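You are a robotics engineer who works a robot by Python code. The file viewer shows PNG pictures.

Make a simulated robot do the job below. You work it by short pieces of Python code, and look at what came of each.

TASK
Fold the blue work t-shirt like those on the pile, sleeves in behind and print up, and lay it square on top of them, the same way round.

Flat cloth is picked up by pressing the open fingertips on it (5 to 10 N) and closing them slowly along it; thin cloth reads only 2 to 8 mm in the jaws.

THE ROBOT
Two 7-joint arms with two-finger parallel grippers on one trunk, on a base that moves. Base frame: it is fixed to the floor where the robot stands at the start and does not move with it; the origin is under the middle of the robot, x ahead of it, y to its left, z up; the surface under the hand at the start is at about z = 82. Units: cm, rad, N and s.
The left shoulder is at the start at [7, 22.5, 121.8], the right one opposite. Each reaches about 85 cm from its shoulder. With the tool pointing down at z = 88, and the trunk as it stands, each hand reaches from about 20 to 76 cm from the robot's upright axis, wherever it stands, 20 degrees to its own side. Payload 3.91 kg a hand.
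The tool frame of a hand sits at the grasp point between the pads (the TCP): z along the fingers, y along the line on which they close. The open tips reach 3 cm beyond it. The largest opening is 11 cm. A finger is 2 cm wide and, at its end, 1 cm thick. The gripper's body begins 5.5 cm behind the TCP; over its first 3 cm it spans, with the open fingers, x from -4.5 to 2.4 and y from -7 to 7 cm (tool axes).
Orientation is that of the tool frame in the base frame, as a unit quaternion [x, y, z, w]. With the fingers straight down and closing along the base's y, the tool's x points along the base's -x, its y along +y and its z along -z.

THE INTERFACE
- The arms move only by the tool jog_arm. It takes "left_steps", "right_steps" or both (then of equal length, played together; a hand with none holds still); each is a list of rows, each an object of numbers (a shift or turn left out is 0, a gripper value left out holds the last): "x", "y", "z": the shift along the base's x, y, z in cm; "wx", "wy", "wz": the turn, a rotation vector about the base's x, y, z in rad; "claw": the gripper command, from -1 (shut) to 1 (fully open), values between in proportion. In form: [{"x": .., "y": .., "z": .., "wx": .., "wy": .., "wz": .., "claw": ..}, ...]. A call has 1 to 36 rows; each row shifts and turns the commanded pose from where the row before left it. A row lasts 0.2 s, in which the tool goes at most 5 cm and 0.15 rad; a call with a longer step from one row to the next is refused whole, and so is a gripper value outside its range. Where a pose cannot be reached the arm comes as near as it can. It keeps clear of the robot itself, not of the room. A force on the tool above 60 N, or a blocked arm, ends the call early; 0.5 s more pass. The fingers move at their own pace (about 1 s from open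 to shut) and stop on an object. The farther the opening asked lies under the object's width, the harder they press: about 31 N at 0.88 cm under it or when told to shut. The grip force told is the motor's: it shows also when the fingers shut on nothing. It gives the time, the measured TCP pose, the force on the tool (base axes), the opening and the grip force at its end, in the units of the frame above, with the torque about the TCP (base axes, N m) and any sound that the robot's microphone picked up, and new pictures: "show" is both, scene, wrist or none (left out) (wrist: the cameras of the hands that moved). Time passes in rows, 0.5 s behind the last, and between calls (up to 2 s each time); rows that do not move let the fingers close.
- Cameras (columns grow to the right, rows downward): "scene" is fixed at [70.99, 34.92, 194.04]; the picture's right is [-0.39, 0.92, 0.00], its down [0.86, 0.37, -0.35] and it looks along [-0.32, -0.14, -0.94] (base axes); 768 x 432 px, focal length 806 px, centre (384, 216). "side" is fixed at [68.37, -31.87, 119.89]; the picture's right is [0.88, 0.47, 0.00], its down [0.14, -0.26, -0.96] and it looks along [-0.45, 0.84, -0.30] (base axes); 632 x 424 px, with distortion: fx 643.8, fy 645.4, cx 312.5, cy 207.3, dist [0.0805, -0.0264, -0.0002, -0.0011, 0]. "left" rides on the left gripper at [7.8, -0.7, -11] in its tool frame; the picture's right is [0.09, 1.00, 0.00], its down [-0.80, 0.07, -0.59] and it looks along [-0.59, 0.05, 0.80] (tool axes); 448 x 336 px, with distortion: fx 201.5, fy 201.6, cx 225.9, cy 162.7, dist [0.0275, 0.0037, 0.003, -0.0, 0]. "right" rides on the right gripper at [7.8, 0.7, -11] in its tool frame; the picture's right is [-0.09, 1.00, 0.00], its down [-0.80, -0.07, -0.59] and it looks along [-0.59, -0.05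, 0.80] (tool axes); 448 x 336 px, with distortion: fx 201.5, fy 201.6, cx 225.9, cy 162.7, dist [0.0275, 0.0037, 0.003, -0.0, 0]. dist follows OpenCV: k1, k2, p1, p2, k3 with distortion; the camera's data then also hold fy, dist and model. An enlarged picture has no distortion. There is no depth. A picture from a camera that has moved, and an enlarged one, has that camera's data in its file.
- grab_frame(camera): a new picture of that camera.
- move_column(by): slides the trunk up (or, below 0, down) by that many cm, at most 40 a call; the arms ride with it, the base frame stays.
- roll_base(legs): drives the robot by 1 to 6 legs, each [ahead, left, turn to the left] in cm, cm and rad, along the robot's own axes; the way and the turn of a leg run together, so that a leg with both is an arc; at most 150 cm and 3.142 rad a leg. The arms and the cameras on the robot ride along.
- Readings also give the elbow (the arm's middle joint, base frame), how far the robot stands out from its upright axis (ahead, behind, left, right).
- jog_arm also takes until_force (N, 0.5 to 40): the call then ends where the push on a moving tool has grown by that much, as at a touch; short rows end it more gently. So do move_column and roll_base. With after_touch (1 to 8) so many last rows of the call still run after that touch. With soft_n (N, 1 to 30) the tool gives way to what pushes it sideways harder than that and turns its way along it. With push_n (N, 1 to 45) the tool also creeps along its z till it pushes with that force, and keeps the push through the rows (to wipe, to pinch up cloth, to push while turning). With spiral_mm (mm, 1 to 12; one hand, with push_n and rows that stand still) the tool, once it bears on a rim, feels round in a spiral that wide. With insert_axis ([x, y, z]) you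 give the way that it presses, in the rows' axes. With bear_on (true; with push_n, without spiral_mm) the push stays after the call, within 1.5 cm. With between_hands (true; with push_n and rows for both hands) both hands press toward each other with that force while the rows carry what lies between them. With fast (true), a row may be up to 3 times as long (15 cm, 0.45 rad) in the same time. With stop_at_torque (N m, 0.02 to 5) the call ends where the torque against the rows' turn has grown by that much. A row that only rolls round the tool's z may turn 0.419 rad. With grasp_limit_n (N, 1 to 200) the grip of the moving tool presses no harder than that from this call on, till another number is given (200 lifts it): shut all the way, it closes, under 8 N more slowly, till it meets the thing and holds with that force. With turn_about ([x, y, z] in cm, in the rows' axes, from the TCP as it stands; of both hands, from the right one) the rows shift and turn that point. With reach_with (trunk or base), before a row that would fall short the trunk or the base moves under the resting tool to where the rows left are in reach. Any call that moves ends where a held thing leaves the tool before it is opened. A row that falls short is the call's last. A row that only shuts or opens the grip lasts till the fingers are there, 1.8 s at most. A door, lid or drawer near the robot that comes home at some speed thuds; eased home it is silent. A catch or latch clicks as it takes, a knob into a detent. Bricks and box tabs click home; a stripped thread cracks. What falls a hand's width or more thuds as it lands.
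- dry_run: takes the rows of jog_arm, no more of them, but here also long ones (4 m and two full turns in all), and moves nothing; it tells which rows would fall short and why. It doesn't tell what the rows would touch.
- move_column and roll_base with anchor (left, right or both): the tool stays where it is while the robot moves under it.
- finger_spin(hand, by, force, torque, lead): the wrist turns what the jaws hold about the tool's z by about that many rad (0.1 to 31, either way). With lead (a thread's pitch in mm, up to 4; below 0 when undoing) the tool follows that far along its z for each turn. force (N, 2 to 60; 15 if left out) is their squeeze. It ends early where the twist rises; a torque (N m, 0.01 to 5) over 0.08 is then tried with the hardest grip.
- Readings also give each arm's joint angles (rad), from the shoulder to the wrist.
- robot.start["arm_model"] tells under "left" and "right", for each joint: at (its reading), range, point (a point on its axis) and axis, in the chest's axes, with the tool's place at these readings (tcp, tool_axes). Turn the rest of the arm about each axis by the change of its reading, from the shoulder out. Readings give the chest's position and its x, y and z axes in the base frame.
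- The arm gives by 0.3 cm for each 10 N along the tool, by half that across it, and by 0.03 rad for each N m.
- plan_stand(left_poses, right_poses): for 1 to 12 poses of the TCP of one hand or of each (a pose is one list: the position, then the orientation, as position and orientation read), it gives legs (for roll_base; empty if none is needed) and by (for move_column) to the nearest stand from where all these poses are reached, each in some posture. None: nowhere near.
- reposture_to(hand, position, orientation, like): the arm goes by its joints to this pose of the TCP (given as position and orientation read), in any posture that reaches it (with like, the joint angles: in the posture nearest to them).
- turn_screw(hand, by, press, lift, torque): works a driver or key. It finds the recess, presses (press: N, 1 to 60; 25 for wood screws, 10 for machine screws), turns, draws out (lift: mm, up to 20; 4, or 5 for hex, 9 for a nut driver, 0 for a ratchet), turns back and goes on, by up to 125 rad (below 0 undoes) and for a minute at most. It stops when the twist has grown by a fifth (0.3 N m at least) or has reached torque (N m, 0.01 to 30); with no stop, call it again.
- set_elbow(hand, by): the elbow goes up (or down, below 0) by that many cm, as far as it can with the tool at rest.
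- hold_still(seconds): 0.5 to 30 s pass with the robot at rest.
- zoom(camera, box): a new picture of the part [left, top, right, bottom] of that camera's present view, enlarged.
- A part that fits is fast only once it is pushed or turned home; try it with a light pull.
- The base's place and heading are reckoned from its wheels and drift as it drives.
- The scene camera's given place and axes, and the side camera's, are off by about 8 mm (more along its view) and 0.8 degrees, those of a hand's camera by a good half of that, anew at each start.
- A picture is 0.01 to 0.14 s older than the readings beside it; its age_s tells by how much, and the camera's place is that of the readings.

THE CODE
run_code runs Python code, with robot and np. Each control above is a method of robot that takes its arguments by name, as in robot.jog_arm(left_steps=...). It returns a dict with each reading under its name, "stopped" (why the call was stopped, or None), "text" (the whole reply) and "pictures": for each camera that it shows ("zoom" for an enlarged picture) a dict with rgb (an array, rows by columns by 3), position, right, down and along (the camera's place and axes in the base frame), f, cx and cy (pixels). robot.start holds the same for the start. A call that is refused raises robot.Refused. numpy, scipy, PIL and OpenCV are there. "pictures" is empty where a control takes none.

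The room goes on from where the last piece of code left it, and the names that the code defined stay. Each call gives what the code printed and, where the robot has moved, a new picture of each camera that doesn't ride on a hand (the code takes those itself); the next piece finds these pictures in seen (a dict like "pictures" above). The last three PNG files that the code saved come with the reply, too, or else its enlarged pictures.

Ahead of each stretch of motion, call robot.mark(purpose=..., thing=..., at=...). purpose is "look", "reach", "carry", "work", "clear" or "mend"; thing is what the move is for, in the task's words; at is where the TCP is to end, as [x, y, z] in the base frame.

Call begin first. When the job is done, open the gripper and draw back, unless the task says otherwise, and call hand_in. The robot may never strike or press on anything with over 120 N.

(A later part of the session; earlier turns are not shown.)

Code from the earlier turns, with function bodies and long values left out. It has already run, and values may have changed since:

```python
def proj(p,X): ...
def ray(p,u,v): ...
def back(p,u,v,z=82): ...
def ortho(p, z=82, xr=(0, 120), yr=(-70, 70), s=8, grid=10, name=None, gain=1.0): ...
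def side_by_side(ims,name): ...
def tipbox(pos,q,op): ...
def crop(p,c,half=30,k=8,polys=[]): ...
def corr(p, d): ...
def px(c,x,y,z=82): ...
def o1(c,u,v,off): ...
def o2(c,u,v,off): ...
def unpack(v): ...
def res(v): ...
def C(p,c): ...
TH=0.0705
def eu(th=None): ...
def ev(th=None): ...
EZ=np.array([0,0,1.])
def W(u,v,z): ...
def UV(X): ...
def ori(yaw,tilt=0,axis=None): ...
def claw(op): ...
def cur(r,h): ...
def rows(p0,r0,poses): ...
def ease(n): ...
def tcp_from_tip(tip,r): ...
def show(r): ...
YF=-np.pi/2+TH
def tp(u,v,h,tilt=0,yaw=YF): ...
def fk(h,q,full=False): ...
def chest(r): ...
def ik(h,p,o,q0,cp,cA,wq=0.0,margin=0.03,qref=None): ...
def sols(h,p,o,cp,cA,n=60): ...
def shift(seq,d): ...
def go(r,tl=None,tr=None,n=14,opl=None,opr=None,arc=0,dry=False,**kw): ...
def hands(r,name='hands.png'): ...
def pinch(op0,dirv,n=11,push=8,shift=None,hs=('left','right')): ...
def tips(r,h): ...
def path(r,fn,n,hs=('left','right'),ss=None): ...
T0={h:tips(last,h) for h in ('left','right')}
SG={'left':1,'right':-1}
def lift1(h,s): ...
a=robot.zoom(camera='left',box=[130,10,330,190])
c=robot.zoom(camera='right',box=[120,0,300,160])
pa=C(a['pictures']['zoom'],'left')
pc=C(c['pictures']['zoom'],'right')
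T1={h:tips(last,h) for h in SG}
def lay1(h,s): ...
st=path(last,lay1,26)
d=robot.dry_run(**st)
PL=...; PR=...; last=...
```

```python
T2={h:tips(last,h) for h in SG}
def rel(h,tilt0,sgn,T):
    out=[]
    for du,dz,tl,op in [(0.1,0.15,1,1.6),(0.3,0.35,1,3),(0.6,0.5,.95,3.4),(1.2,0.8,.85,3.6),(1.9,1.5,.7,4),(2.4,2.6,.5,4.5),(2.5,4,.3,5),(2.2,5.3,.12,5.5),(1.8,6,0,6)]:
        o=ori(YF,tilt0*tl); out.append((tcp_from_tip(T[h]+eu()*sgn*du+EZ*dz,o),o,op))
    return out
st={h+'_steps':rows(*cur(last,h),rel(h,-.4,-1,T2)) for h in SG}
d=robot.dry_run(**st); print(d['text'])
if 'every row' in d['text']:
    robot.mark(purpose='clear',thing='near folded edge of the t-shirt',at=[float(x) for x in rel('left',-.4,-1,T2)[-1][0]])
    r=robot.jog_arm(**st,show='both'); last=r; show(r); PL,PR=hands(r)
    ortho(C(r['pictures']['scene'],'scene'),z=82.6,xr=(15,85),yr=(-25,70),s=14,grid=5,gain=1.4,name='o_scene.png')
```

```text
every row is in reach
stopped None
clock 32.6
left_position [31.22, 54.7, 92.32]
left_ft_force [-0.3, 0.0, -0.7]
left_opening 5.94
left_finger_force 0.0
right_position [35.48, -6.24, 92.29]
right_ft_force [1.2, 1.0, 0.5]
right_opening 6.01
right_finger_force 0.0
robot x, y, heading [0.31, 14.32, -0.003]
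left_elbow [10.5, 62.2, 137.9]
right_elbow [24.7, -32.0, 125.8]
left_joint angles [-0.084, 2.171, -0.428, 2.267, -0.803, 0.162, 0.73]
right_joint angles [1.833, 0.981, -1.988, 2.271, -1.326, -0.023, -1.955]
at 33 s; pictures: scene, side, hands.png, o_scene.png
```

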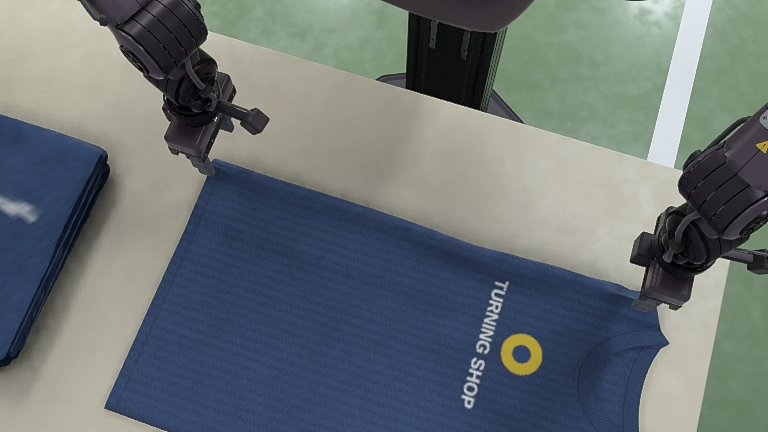

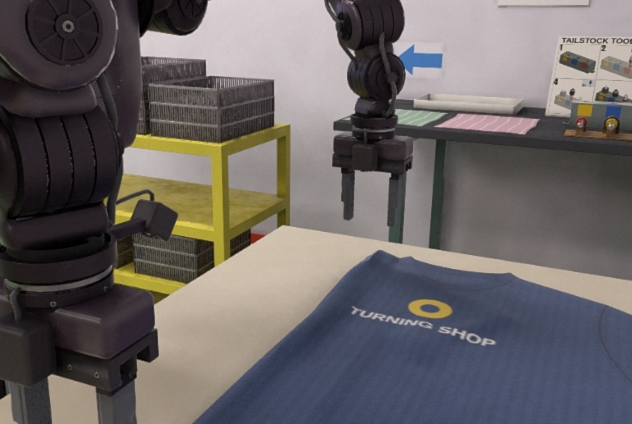

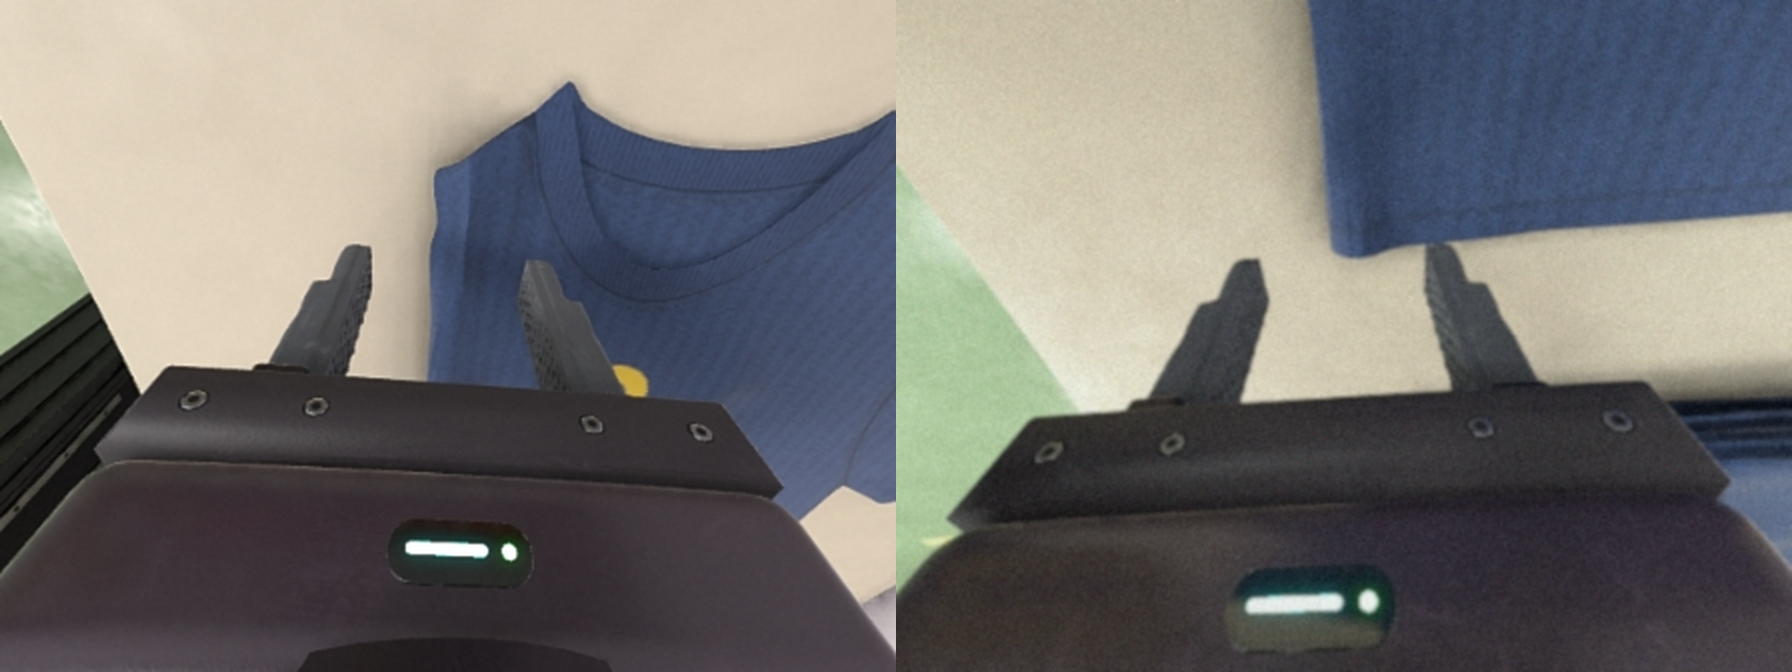

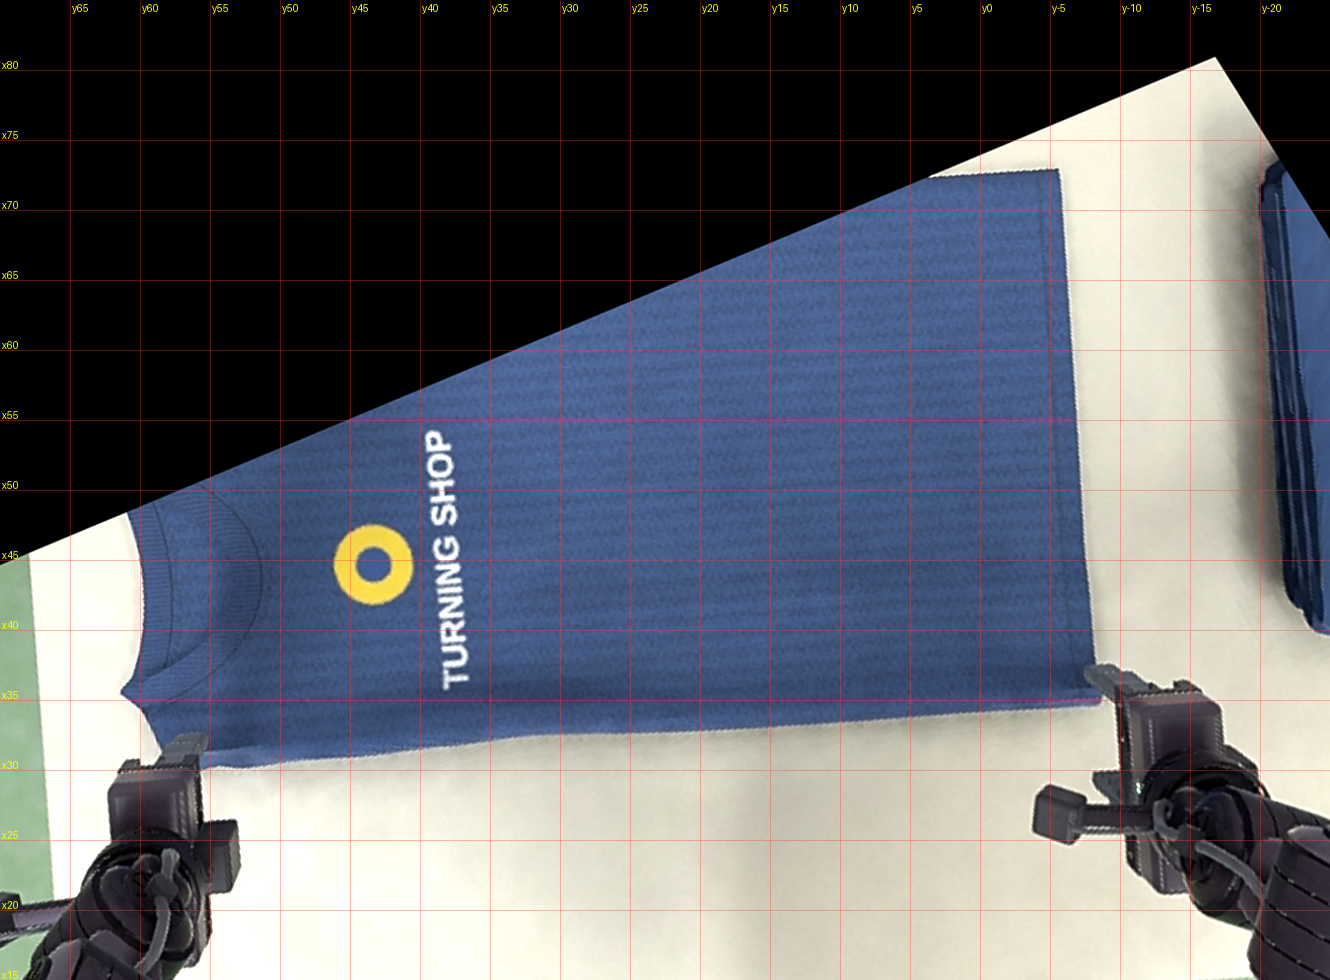

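```python
UC=-4.63; UF=UC+13.5
for d in ([0,0],[2,4],[4,6],[3,8]):
  for h,v in (('left',63.2),('right',2.9)):
    p0,r0=cur(last,h)
    s2=[tp(UF,v,6),tp(UF,v,0),tp(UF-2.7,v,0),tp(UF-2.7-22,v,22.5),tp(UF-1.7,v,1.2,.3),tp(UF,v,2.5,.22),tp(UF+.5,v,7,0)]
    dd=robot.dry_run(**{h+'_steps':rows(p0,r0,shift(s2,d))})
    print(d,h,dd['text'])
```

```text
[0, 0] left left hand would fall short: row 2, 5, 6, 7 (row 2: joint 1, 2 at its end (1 is at the shoulder); short by 2.7 cm and 0.0 rad; another posture of the arm reaches the last pose; with reach_with the robot looks for a place from which the rows are in reach)
[0, 0] right right hand would fall short: row 5, 6 (row 5: joint 3 at its end (1 is at the shoulder); short by 1.9 cm and 0.017 rad; another posture of the arm reaches the last pose; with reach_with the robot looks for a place from which the rows are in reach)
[2, 4] left left hand would fall short: row 2, 5, 6, 7 (row 2: joint 1, 2 at its end (1 is at the shoulder); short by 0.4 cm and 0.0 rad; another posture of the arm reaches the last pose; with reach_with the robot looks for a place from which the rows are in reach)
[2, 4] right every row is in reach
[4, 6] left left hand would fall short: row 5, 6 (row 5: joint 1, 2 at its end (1 is at the shoulder); short by 3.4 cm and 0.035 rad; another posture of the arm reaches the last pose; with reach_with the robot looks for a place from which the rows are in reach)
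[4, 6] right every row is in reach
[3, 8] left left hand would fall short: row 5, 6 (row 5: joint 1, 2 at its end (1 is at the shoulder); short by 4.4 cm and 0.052 rad; another posture of the arm reaches the last pose; with reach_with the robot looks for a place from which the rows are in reach)
[3, 8] right every row is in reach
at 33 s; pictures: scene, side
```

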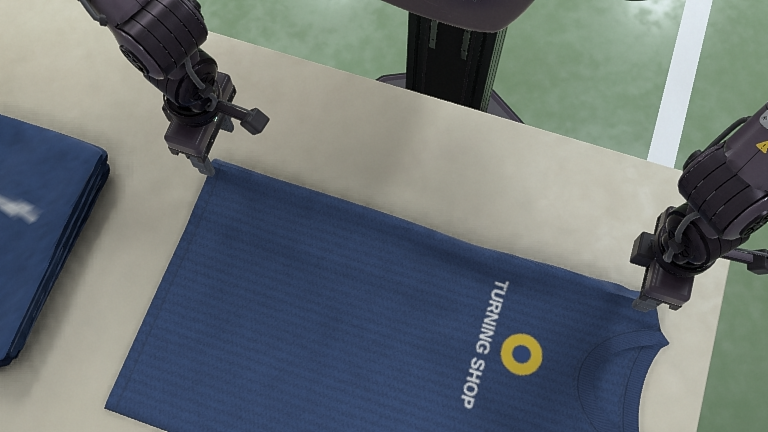

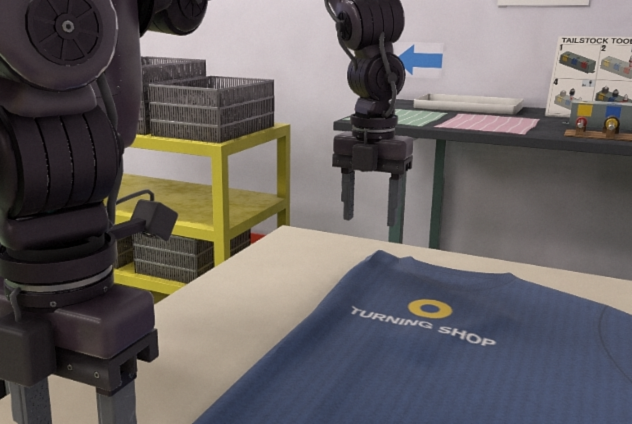

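```python
def shift(seq,d): 
    d=np.r_[d,0][:3]; return [(p-d,o) for p,o in seq]
import re
def brief(t):
    m=re.search(r'row ([\d, ]+) \(row \d+: ([^;]*); short by ([\d.]+)',t); return 'ok' if 'every row' in t else (m.groups() if m else t)
for d in ([8,0],[8,4],[10,0],[10,4],[10,8],[12,4],[12,8]):
  out=[]
  for h,v in (('left',63.2),('right',2.9)):
    p0,r0=cur(last,h)
    s2=[tp(UF,v,6),tp(UF,v,0),tp(UF-2.7,v,0),tp(UF-2.7-22,v,22.5,.3),tp(UF-1.7,v,1.2,.3),tp(UF,v,2.5,.22),tp(UF+.5,v,7,0)]
    uu=UC-10.5 if h=='left' else UC+10.5
    s2+=[tp(uu,33.3,7,0,TH),tp(uu,33.3,0,0,TH),tp(uu,33.3,16,0,TH)]
    out.append(brief(robot.dry_run(**{h+'_steps':rows(p0,r0,shift(s2,d))})['text']))
  print(d,out)
```

```text
[8, 0] [('8, 9, 10', 'joint 1, 7 at its end (1 is at the shoulder)', '5.6'), ('8, 9, 10', "the arm would meet the robot's body", '1.3')]
[8, 4] [('5, 8, 9, 10', 'joint 1, 2 at its end (1 is at the shoulder)', '0.5'), 'ok']
[10, 0] [('8, 9, 10', 'joint 1, 7 at its end (1 is at the shoulder)', '6.3'), ('8, 9, 10', "the arm would meet the robot's body", '0.5')]
[10, 4] [('8, 9, 10', 'joint 2, 7 at its end (1 is at the shoulder)', '8.1'), 'ok']
[10, 8] [('8, 9, 10', 'joint 1, 2 at its end (1 is at the shoulder)', '11.5'), ('4', 'joint 3, 5 at its end (1 is at the shoulder)', '1.2')]
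[12, 4] [('8, 9, 10', 'joint 7 at its end (1 is at the shoulder)', '8.8'), 'ok']
[12, 8] [('4, 8, 9, 10', 'joint 4, 5 at its end (1 is at the shoulder)', '2.0'), ('4', 'joint 3, 5 at its end (1 is at the shoulder)', '2.9')]
at 33 s; pictures: scene, side
```

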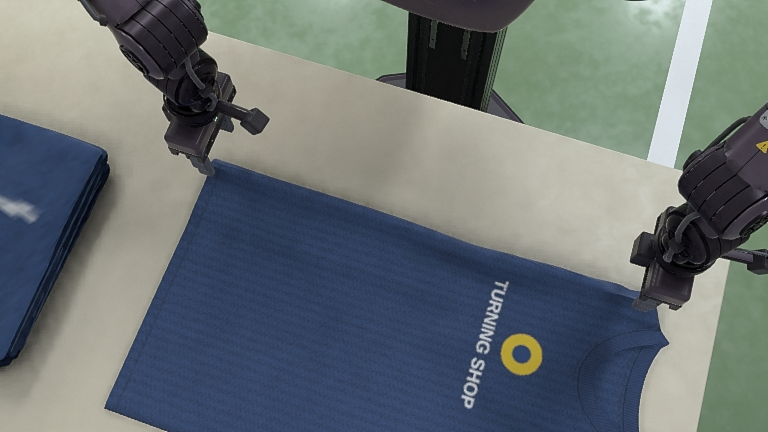

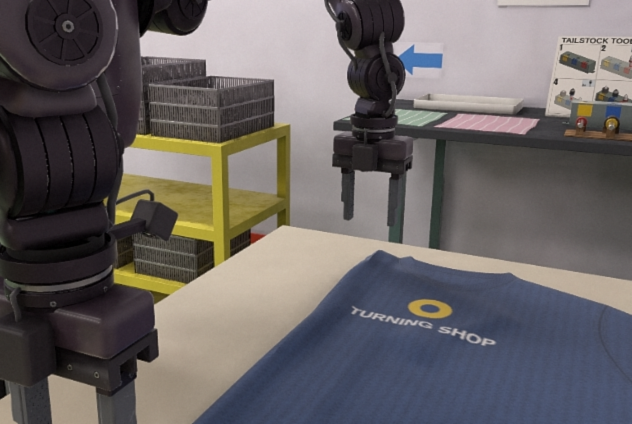

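```python
PC=np.array([58.2,-33.7]); PT=0.072; ZP=87.4
def pp(a,b,z,yaw,tilt=0):
    o=ori(yaw,tilt,axis=ev(PT)); return (tcp_from_tip(np.r_[PC,0]+a*eu(PT)+b*ev(PT)+z*EZ,o),o)
for d in ([9,2],[9,4],[10,3]):
  for yl in (-np.pi,):
    out=[]
    for h,v in (('left',63.2),('right',2.9)):
        p0,r0=cur(last,h)
        s2=[tp(UF,v,6),tp(UF,v,0),tp(UF-2.7,v,0),tp(UF-2.7-22,v,22.5,.3),tp(UF-1.7,v,1.2,.3),tp(UF,v,2.5,.22),tp(UF+.5,v,7,0)]
        uu=UC-10.5 if h=='left' else UC+10.5; y0=TH+(yl if h=='left' else 0)
        s2+=[tp(uu,33.3,7,0,y0),tp(uu,33.3,0,0,y0),tp(uu,33.3,18,0,y0)]
        s3=[tp(UC+(-7.4 if h=='left' else 7.4),20+7.4*SG[h],18,0,y0-np.pi/4),tp(UC,18+10.5*SG[h],18,0,y0-np.pi/2)]
        s4=[pp(17,10.5*SG[h],ZP+33,y0-np.pi/2,-.3),pp(-14,10.5*SG[h],ZP+2,y0-np.pi/2,-.4)]
        out.append(brief(robot.dry_run(**{h+'_steps':rows(p0,r0,shift(s2+s3,d)+shift(s4,[11,-40,15]))})['text']))
    print(d,out)
```

```text
[9, 2] [('8, 9, 10, 11, 12, 13, 14', 'joint 1, 2 at its end (1 is at the shoulder)', '4.5'), ('9', "the arm would meet the robot's body", '3.9')]
[9, 4] [('8, 9, 10, 11, 12, 13, 14', 'joint 1, 2 at its end (1 is at the shoulder)', '6.8'), 'ok']
[10, 3] [('8, 9, 10, 11, 12, 13, 14', 'joint 1, 2 at its end (1 is at the shoulder)', '5.8'), 'ok']
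at 33 s; pictures: scene, side
```

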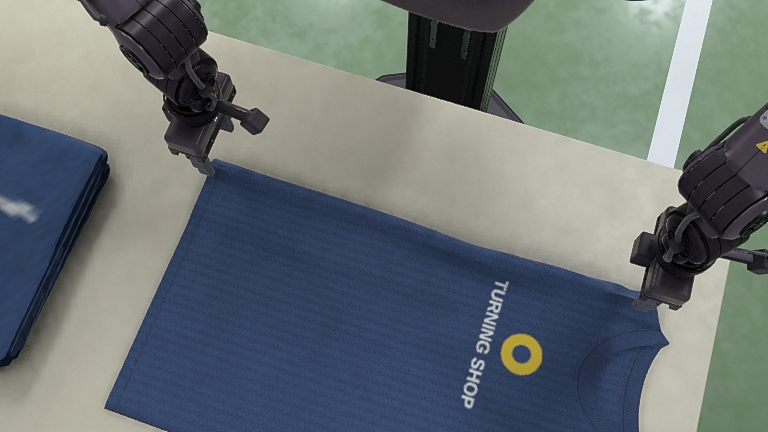

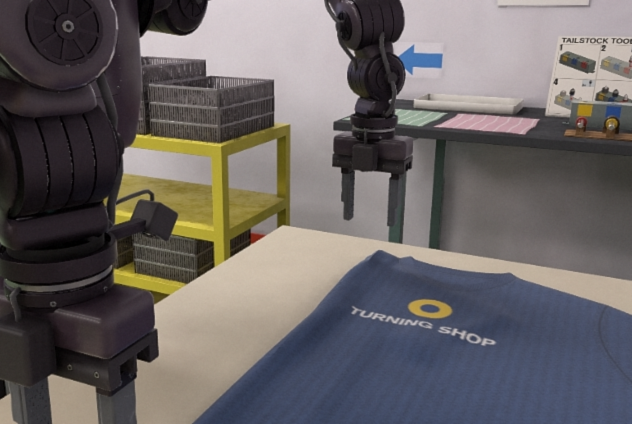

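```python
robot.mark(purpose='reach',thing='blue work t-shirt, shoulder and hem on the far fold line',at=[float(x) for x in W(UF,63.2,85.2)])
r=robot.roll_base(legs=[[9.5,4,0]]); last=r; print(r['text'])
if not r['stopped']:
    r=go(last,tp(UF,63.2,4),tp(UF,2.9,4),n=10,opl=6,opr=6,show='wrist'); last=r; show(r); PL,PR=hands(r)
    side_by_side([ortho(C(PL,'left'),z=82.5,xr=(30,85),yr=(35,72),s=14,grid=5,gain=1.2),ortho(C(PR,'right'),z=82.5,xr=(30,85),yr=(-25,12),s=14,grid=5,gain=1.2)],'oh.png')
```

```text
clock: 34.4
left_position: [40.68, 58.64, 92.36]
left_orientation: [0.683, 0.731, 0.001, 0.002]
left_ft_force: [1.1, -1.7, -0.8]
left_wrist_torque: [0.13, 0.22, 0.04]
left_opening: 5.94
left_finger_force: 0.0
left_joint angles: [-0.082, 2.171, -0.429, 2.269, -0.803, 0.162, 0.728]
left_elbow: [20.0, 66.2, 138.0]
right_position: [44.83, -2.36, 92.35]
right_orientation: [0.684, 0.73, 0.001, 0.003]
right_ft_force: [0.6, -0.2, 1.1]
right_wrist_torque: [-0.11, 0.01, 0.03]
right_opening: 6.01
right_finger_force: 0.0
right_joint angles: [1.834, 0.983, -1.988, 2.272, -1.328, -0.023, -1.955]
right_elbow: [34.0, -28.1, 125.8]
trunk travel left (down, up): [-71.4, 22.6]
robot x, y, heading: [8.99, 18.65, -0.006]
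stands out: [41.0, 26.0, 56.0, 54.0]
chest position: [9.91, 18.6, 121.87]
chest axes: [[1.0, -0.0059, -0.0029], [0.0059, 1.0, -0.0007], [0.0029, 0.0007, 1.0]]
stopped None
clock 36.9
left_position [57.41, 56.2, 89.17]
left_ft_force [0.2, -0.9, -1.0]
left_opening 5.94
left_finger_force 0.0
right_position [61.62, -3.94, 89.16]
right_ft_force [-0.2, 1.1, 2.2]
right_opening 6.01
right_finger_force 0.2
robot x, y, heading [8.98, 18.64, -0.006]
left_elbow [34.7, 61.8, 134.0]
right_elbow [40.7, -21.3, 126.0]
left_joint angles [-0.888, 2.349, 0.29, 1.721, -0.764, 0.351, 0.845]
right_joint angles [1.777, 0.667, -2.084, 1.569, -1.185, 0.157, -2.328]
at 37 s; pictures: scene, side, hands.png, oh.png
```

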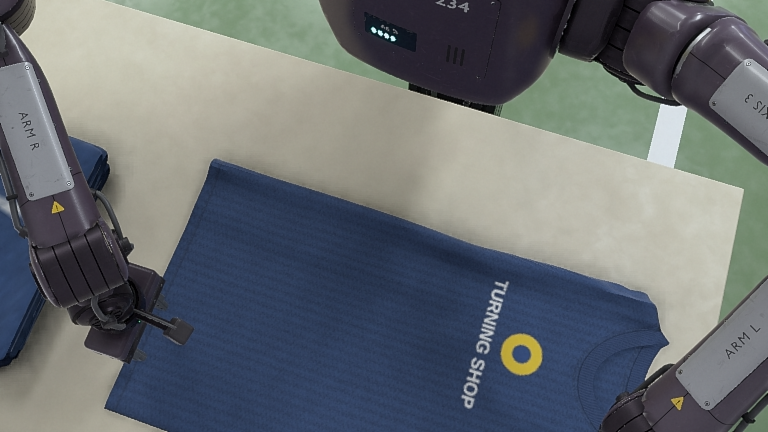

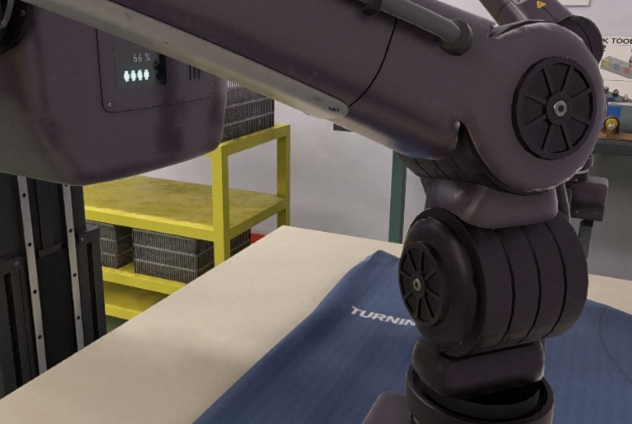

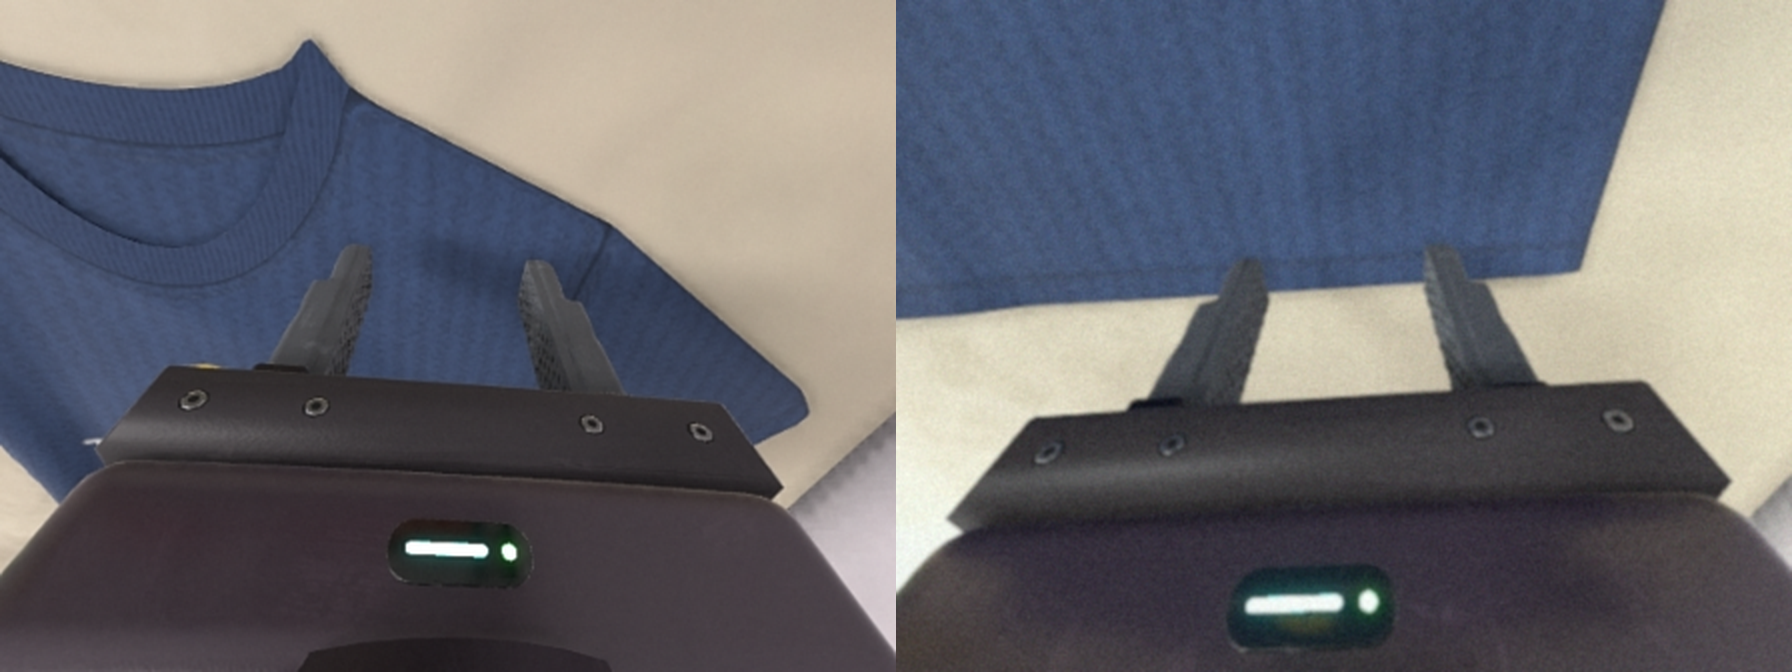

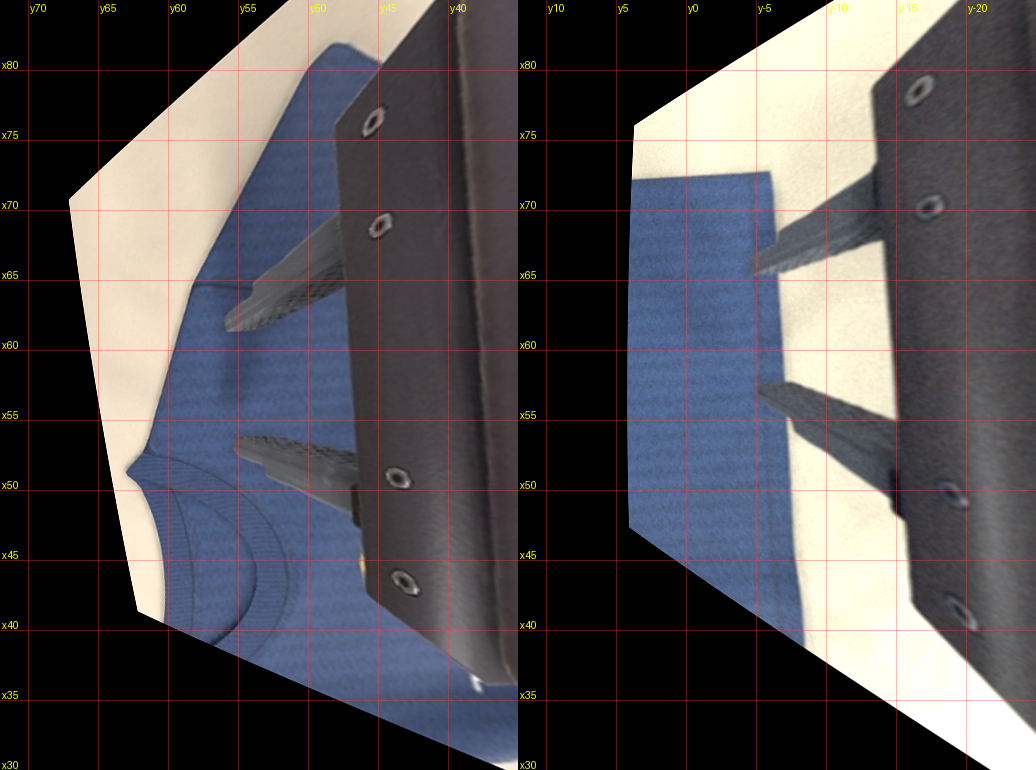

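```python
r=go(last,tp(UF+.1,63.3,0.35),tp(UF,2.7,0.35),n=4)
r=robot.jog_arm(left_steps=[{}]*4,right_steps=[{}]*4,push_n=8.5); last=r; show(r)
def pinch(op0,dirv,n=9,push=8,shift=None,hs=('left','right')):
    shift=(op0-0.4)/2 if shift is None else shift
    rs=[]; ops=list(np.linspace(op0,1.5,n+1)[1:])+[0]; prev=op0
    for op in ops:
        d=dirv*shift*(prev-max(op,.4))/(op0-.4); prev=op
        rs.append(dict(x=float(d[0]),y=float(d[1]),claw=claw(op)))
    rs+=[dict(claw=-1.0)]*3
    return robot.jog_arm(**{h+'_steps':rs for h in hs},push_n=push,show='wrist')
if min(r['right_ft_force'][2],r['left_ft_force'][2])>5:
    robot.mark(purpose='work',thing='blue work t-shirt: pinch up the far fold line',at=[float(x) for x in W(UF-2.8,63.3,85.2)])
    r=pinch(6,-eu()); last=r; show(r); PL,PR=hands(r)
```

```text
stopped None
clock 38.9
left_position [57.4, 56.3, 85.24]
left_ft_force [0.6, 0.4, 6.6]
left_opening 5.94
left_finger_force 0.0
right_position [61.67, -4.15, 85.26]
right_ft_force [0.8, 0.3, 9.1]
right_opening 6.01
right_finger_force 0.0
robot x, y, heading [8.98, 18.65, -0.006]
left_elbow [36.4, 61.5, 131.8]
right_elbow [41.3, -20.9, 123.99]
left_joint angles [-1.021, 2.365, 0.311, 1.663, -0.691, 0.309, 0.852]
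right_joint angles [1.691, 0.646, -2.101, 1.51, -1.114, 0.124, -2.346]
stopped None
clock 41.7
left_position [54.8, 56.01, 85.24]
left_ft_force [2.4, -1.4, 9.0]
left_opening 0.4
left_finger_force 31.4
right_position [58.92, -4.37, 85.29]
right_ft_force [2.1, 1.7, 7.5]
right_opening 0.69
right_finger_force 5.9
robot x, y, heading [8.99, 18.65, -0.006]
left_elbow [34.7, 62.8, 132.2]
right_elbow [39.9, -22.7, 124.1]
left_joint angles [-0.958, 2.306, 0.274, 1.773, -0.7, 0.236, 0.857]
right_joint angles [1.705, 0.723, -2.101, 1.644, -1.114, 0.065, -2.302]
at 42 s; pictures: scene, side, hands.png
```

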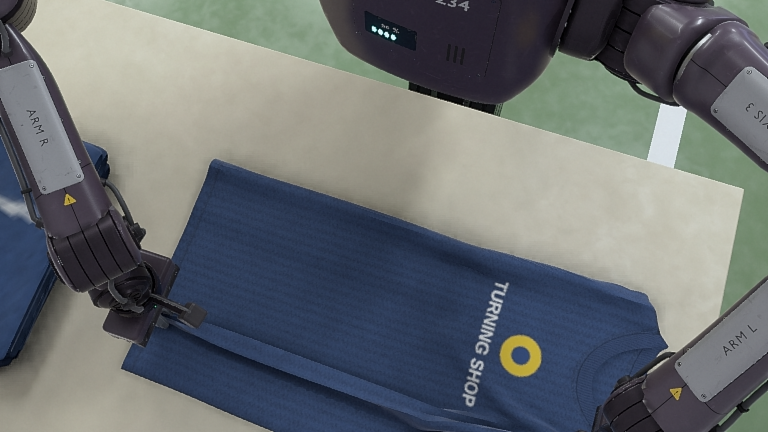

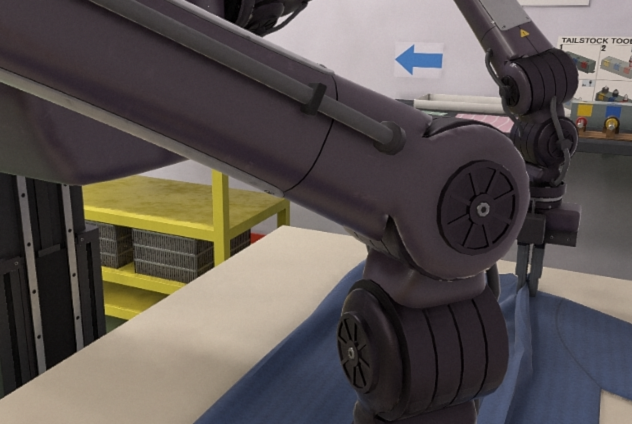

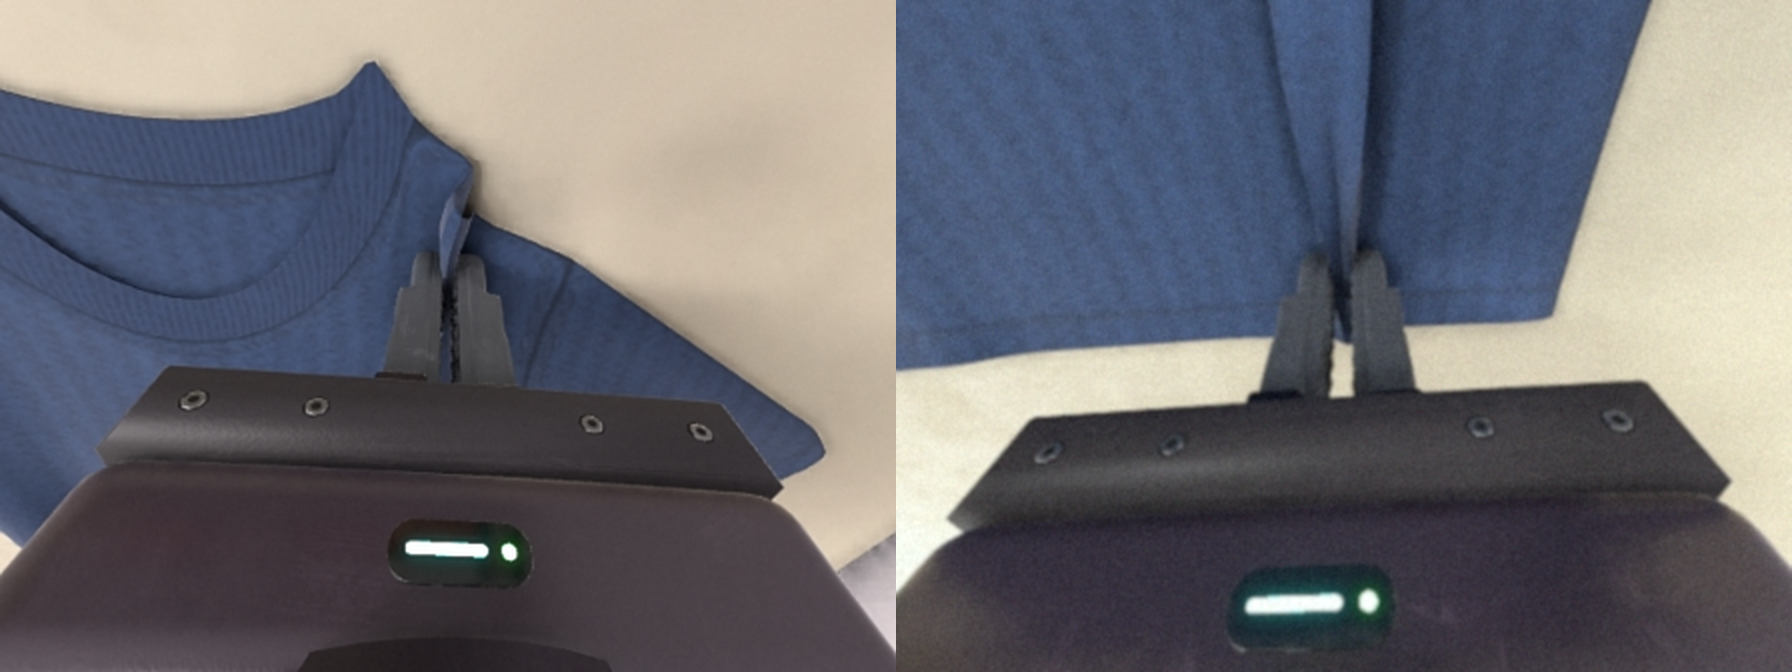

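```python
robot.mark(purpose='mend',thing='right grip on the t-shirt hem',at=last['right_position'])
r=robot.jog_arm(right_steps=[dict(claw=-1.0)]*3,grasp_limit_n=28); last=r; show(r)
if r['right_finger_force']<20:
    r=robot.jog_arm(right_steps=[dict(claw=claw(1.2)),dict(claw=-1.0),{}],grasp_limit_n=200); last=r; show(r)
a=robot.zoom(camera='right',box=[170,90,280,200])
```

```text
stopped None
clock 42.4
left_position [54.8, 56.01, 85.24]
left_ft_force [2.2, -1.6, 9.0]
left_opening 0.4
left_finger_force 30.9
right_position [58.92, -4.37, 85.29]
right_ft_force [2.1, 1.6, 7.5]
right_opening 0.69
right_finger_force 6.0
robot x, y, heading [8.99, 18.64, -0.006]
left_elbow [34.7, 62.8, 132.2]
right_elbow [39.9, -22.7, 124.1]
left_joint angles [-0.958, 2.306, 0.274, 1.773, -0.7, 0.236, 0.857]
right_joint angles [1.705, 0.723, -2.101, 1.644, -1.114, 0.065, -2.302]
stopped None
clock 49.0
left_position [54.8, 56.0, 85.24]
left_ft_force [2.2, -1.3, 8.8]
left_opening 0.4
left_finger_force 31.6
right_position [58.9, -4.35, 85.33]
right_ft_force [1.7, 1.0, 3.7]
right_opening 0.63
right_finger_force 14.0
robot x, y, heading [8.99, 18.65, -0.006]
left_elbow [34.7, 62.8, 132.2]
right_elbow [39.9, -22.7, 124.1]
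left_joint angles [-0.956, 2.306, 0.272, 1.773, -0.702, 0.236, 0.857]
right_joint angles [1.705, 0.723, -2.1, 1.646, -1.115, 0.068, -2.304]
at 49 s; pictures: scene, side, 097_zoom.png
```

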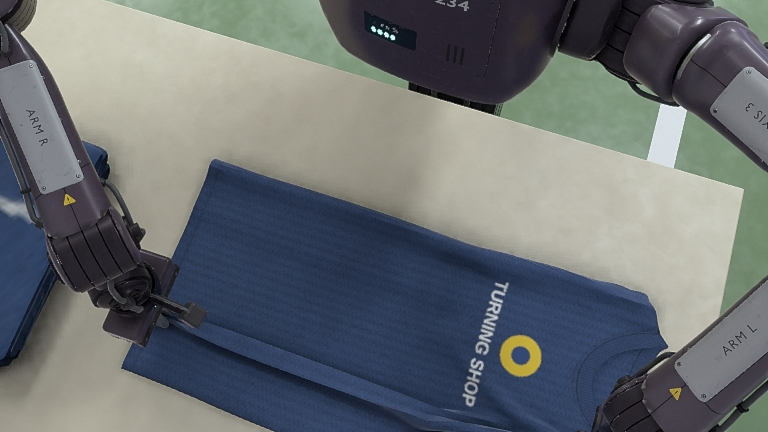

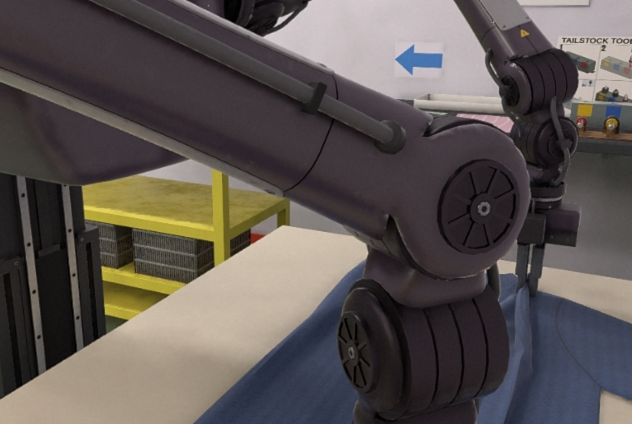

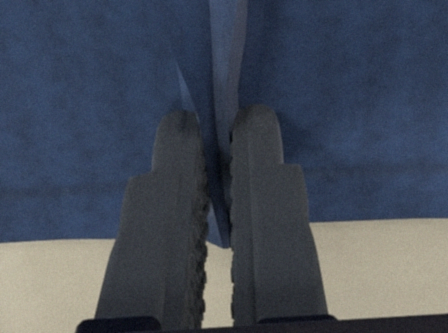

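```python
T0={h:tips(last,h) for h in SG}; print({h:UV(T0[h]) for h in T0})
H2=22.7
def lift2(h,s):
    o=ori(YF,.28*s); tip=T0[h]-eu()*22.0*s+EZ*H2*s+ev()*SG[h]*0.2*min(1,3*s)
    return (tcp_from_tip(tip,o),o)
def lay2(h,s):
    o=ori(YF,.28); tip=T0[h]+eu()*(-22+23.3*s)+ev()*SG[h]*0.2
    tip[2]=83.4+(T0[h][2]+H2-83.4)*(1-s)**1.05
    return (tcp_from_tip(tip,o),o)
st={h+'_steps':rows(*cur(last,h),[lift2(h,s) for s in ease(16)]+[lay2(h,s) for s in ease(18)]) for h in SG}
d=robot.dry_run(**st); print(d['text'])
if 'every row' in d['text']:
    robot.mark(purpose='work',thing='blue work t-shirt: fold the far side and sleeve under',at=[float(x) for x in lay2('left',1)[0]])
    r=robot.jog_arm(**path(last,lift2,22),show='wrist'); last=r; show(r); PL,PR=hands(r)
```

```text
{'left': array([ 6.34, 63.16]), 'right': array([6.17, 2.7 ])}
every row is in reach
stopped None
clock 53.9
left_position [33.49, 54.81, 107.52]
left_ft_force [0.4, -1.7, -1.7]
left_opening 0.4
left_finger_force 30.5
right_position [37.74, -6.04, 107.66]
right_ft_force [1.3, -0.3, 0.9]
right_opening 0.63
right_finger_force 12.9
robot x, y, heading [8.98, 18.65, -0.006]
left_elbow [13.0, 61.9, 143.2]
right_elbow [25.8, -27.8, 137.8]
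left_joint angles [0.269, 2.384, -0.197, 2.417, -1.269, 0.801, 0.735]
right_joint angles [2.676, 0.958, -2.337, 2.384, -1.461, 0.789, -2.047]
at 54 s; pictures: scene, side, hands.png
```

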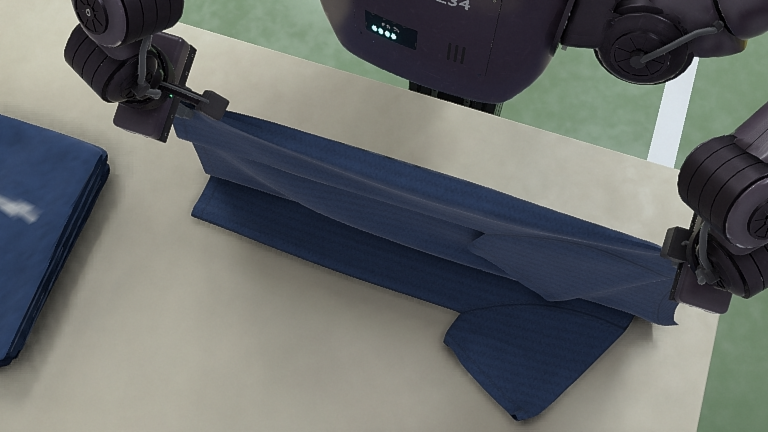

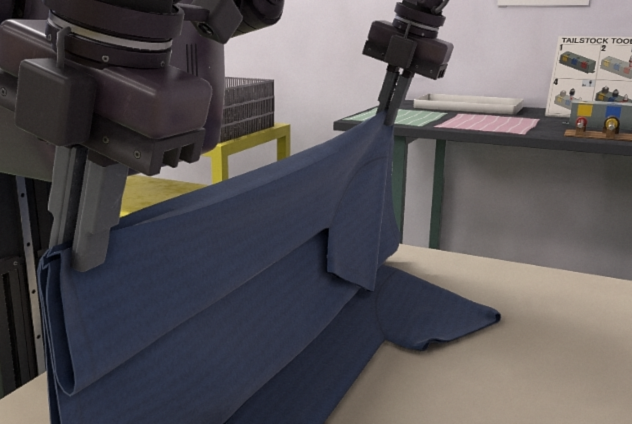

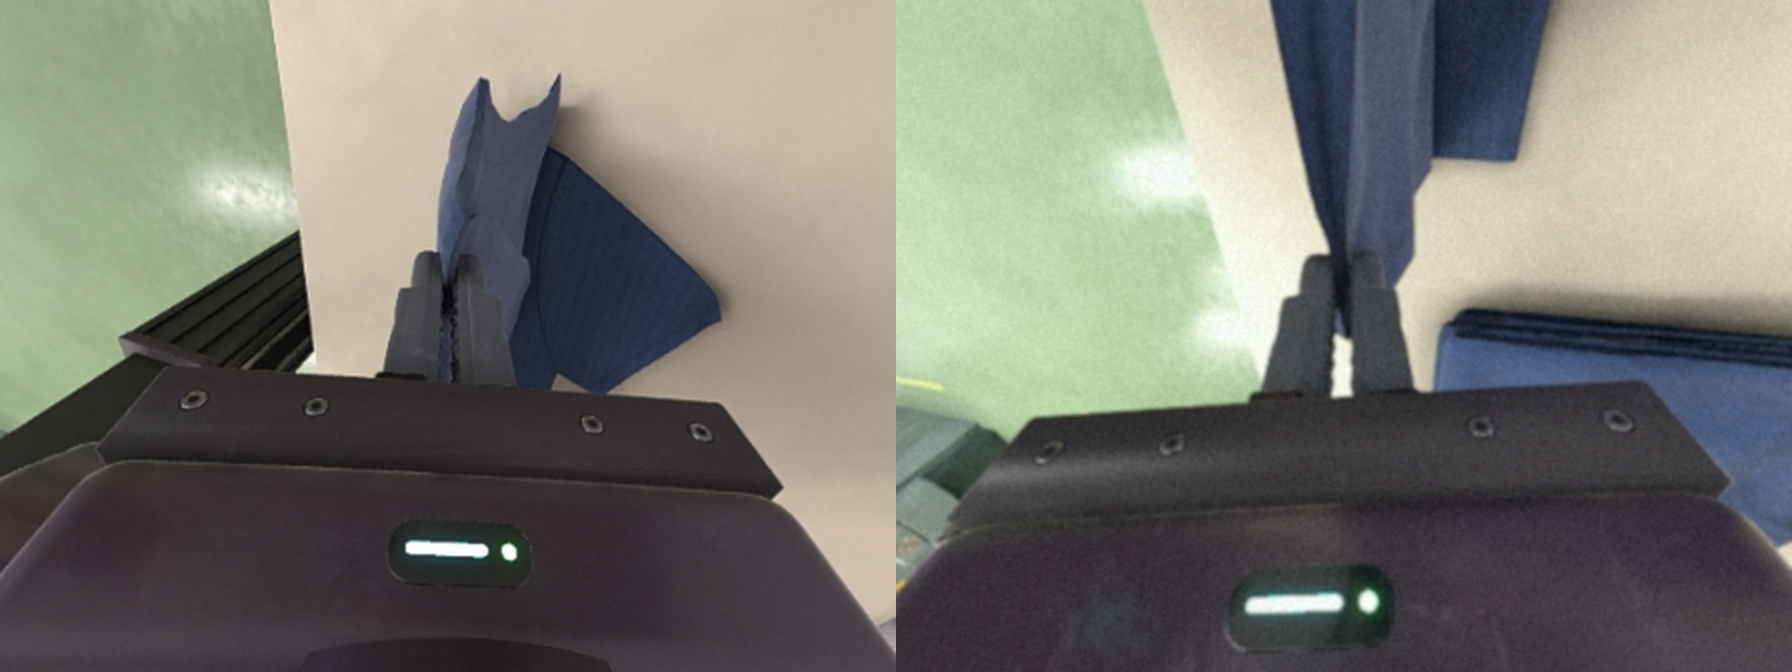

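```python
def tri(obs):
    A=np.zeros((3,3));b=np.zeros(3)
    for p,uv in obs:
        o,d=ray(p,*uv); M=np.eye(3)-np.outer(d,d); A+=M;b+=M@o
    X=np.linalg.solve(A,b); return X,[np.linalg.norm(proj(p,X)-uv) for p,uv in obs]
sc,sd=C(seen['scene'],'scene'),C(seen['side'],'side')
for n,a_,b_ in (('tip',(553,300),(374,291)),('low',(470,247),(328,272)),('hemflap',(193,143),(70,396)),('tip1',(520,421),(501,318))):
    X,e=tri([(sc,a_),(sd,b_)]); print(n,UV(X),X[2],e)
for uv in [(191,215),(206,174),(444,341),(520,421)]: print(UV(back(sc,*uv,82.5)))
print({h:np.r_[UV(tips(last,h)),tips(last,h)[2]] for h in SG})
a=robot.zoom(camera='side',box=[260,100,520,370])
b=robot.zoom(camera='scene',box=[400,180,720,430])
c=robot.zoom(camera='side',box=[0,200,260,424])
```

```text
tip [-13.09  53.47] 82.8355471523463 [np.float64(1.053348888734364), np.float64(1.0509420415421904)]
low [-14.48  40.34] 90.18834330061941 [np.float64(0.08463731506302817), np.float64(0.0999591204354031)]
hemflap [-15.22   1.33] 95.92641869299756 [np.float64(4.275207051718962), np.float64(9.189902960585801)]
tip1 [ 4.06 53.51] 82.333242139056 [np.float64(0.65226521483358), np.float64(0.689386218621522)]
[-8.89  0.54]
[-15.55   0.06]
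[-2.99 40.8 ]
[ 4.   53.49]
{'left': array([-15.87,  63.48, 104.64]), 'right': array([-15.91,   2.47, 104.78])}
at 55 s; pictures: 102_zoom.png, 103_zoom.png, 104_zoom.png
```

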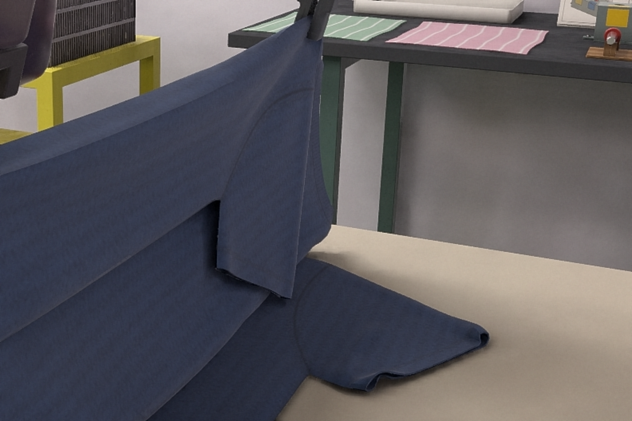

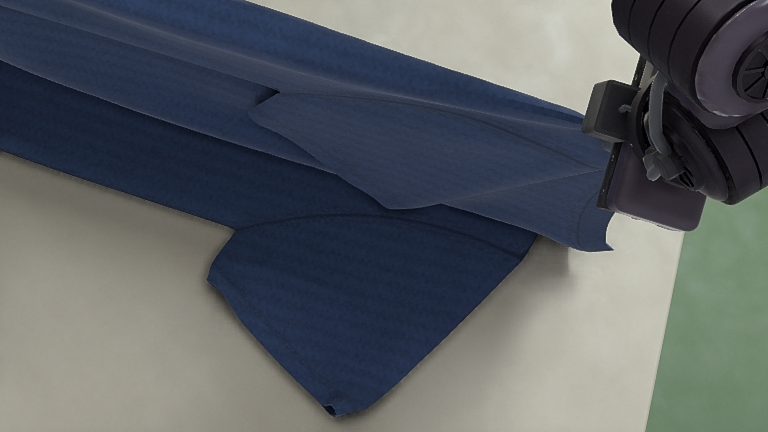

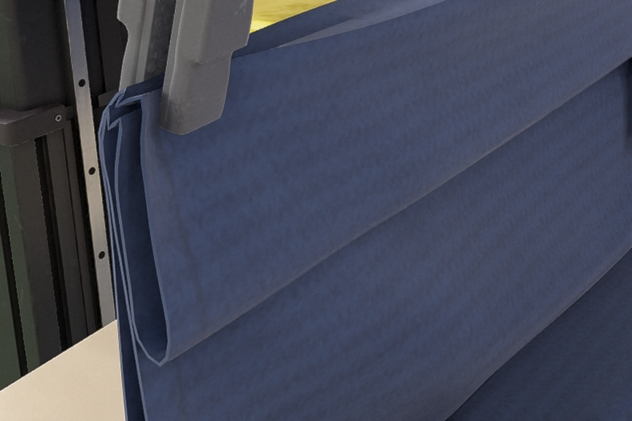

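```python
from scipy.interpolate import PchipInterpolator, CubicSpline
WP=np.array([(-15.9,104.7),(-14,105.2),(-12,104.7),(-10.3,102.9),(-8.2,99.4),(-5.5,95.2),(-2.4,91),(1.4,87.2),(4.7,84.7),(7.2,83.5)])
sl=np.r_[0,np.cumsum(np.linalg.norm(np.diff(WP,axis=0),axis=1))]; cs=CubicSpline(sl/sl[-1],WP)
VV={'left':63.45,'right':2.45}
def lay2(h,s):
    u,z=cs(s); o=ori(YF,.28); return (tcp_from_tip(W(u+(0.1 if h=='left' else 0),VV[h],z),o),o)
st=path(last,lay2,28); d=robot.dry_run(**st); print(d['text'])
if 'every row' in d['text']:
    r=robot.jog_arm(**st,show='both'); last=r; show(r); PL,PR=hands(r)
    ortho(C(r['pictures']['scene'],'scene'),z=83.2,xr=(15,85),yr=(-25,70),s=14,grid=5,gain=1.4,name='o_scene.png')
```

```text
every row is in reach
stopped None
clock 60.6
left_position [56.54, 56.39, 86.37]
left_ft_force [-1.9, 0.2, 0.2]
left_opening 0.4
left_finger_force 31.1
right_position [60.73, -4.41, 86.35]
right_ft_force [0.1, 1.3, 1.6]
right_opening 0.63
right_finger_force 13.6
robot x, y, heading [8.98, 18.65, -0.006]
left_elbow [39.9, 57.6, 131.2]
right_elbow [44.1, -14.9, 126.4]
left_joint angles [-1.11, 2.527, 0.319, 1.461, -0.846, 0.67, 0.792]
right_joint angles [1.78, 0.412, -2.334, 1.29, -1.176, 0.557, -2.403]
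at 61 s; pictures: scene, side, hands.png, o_scene.png
```

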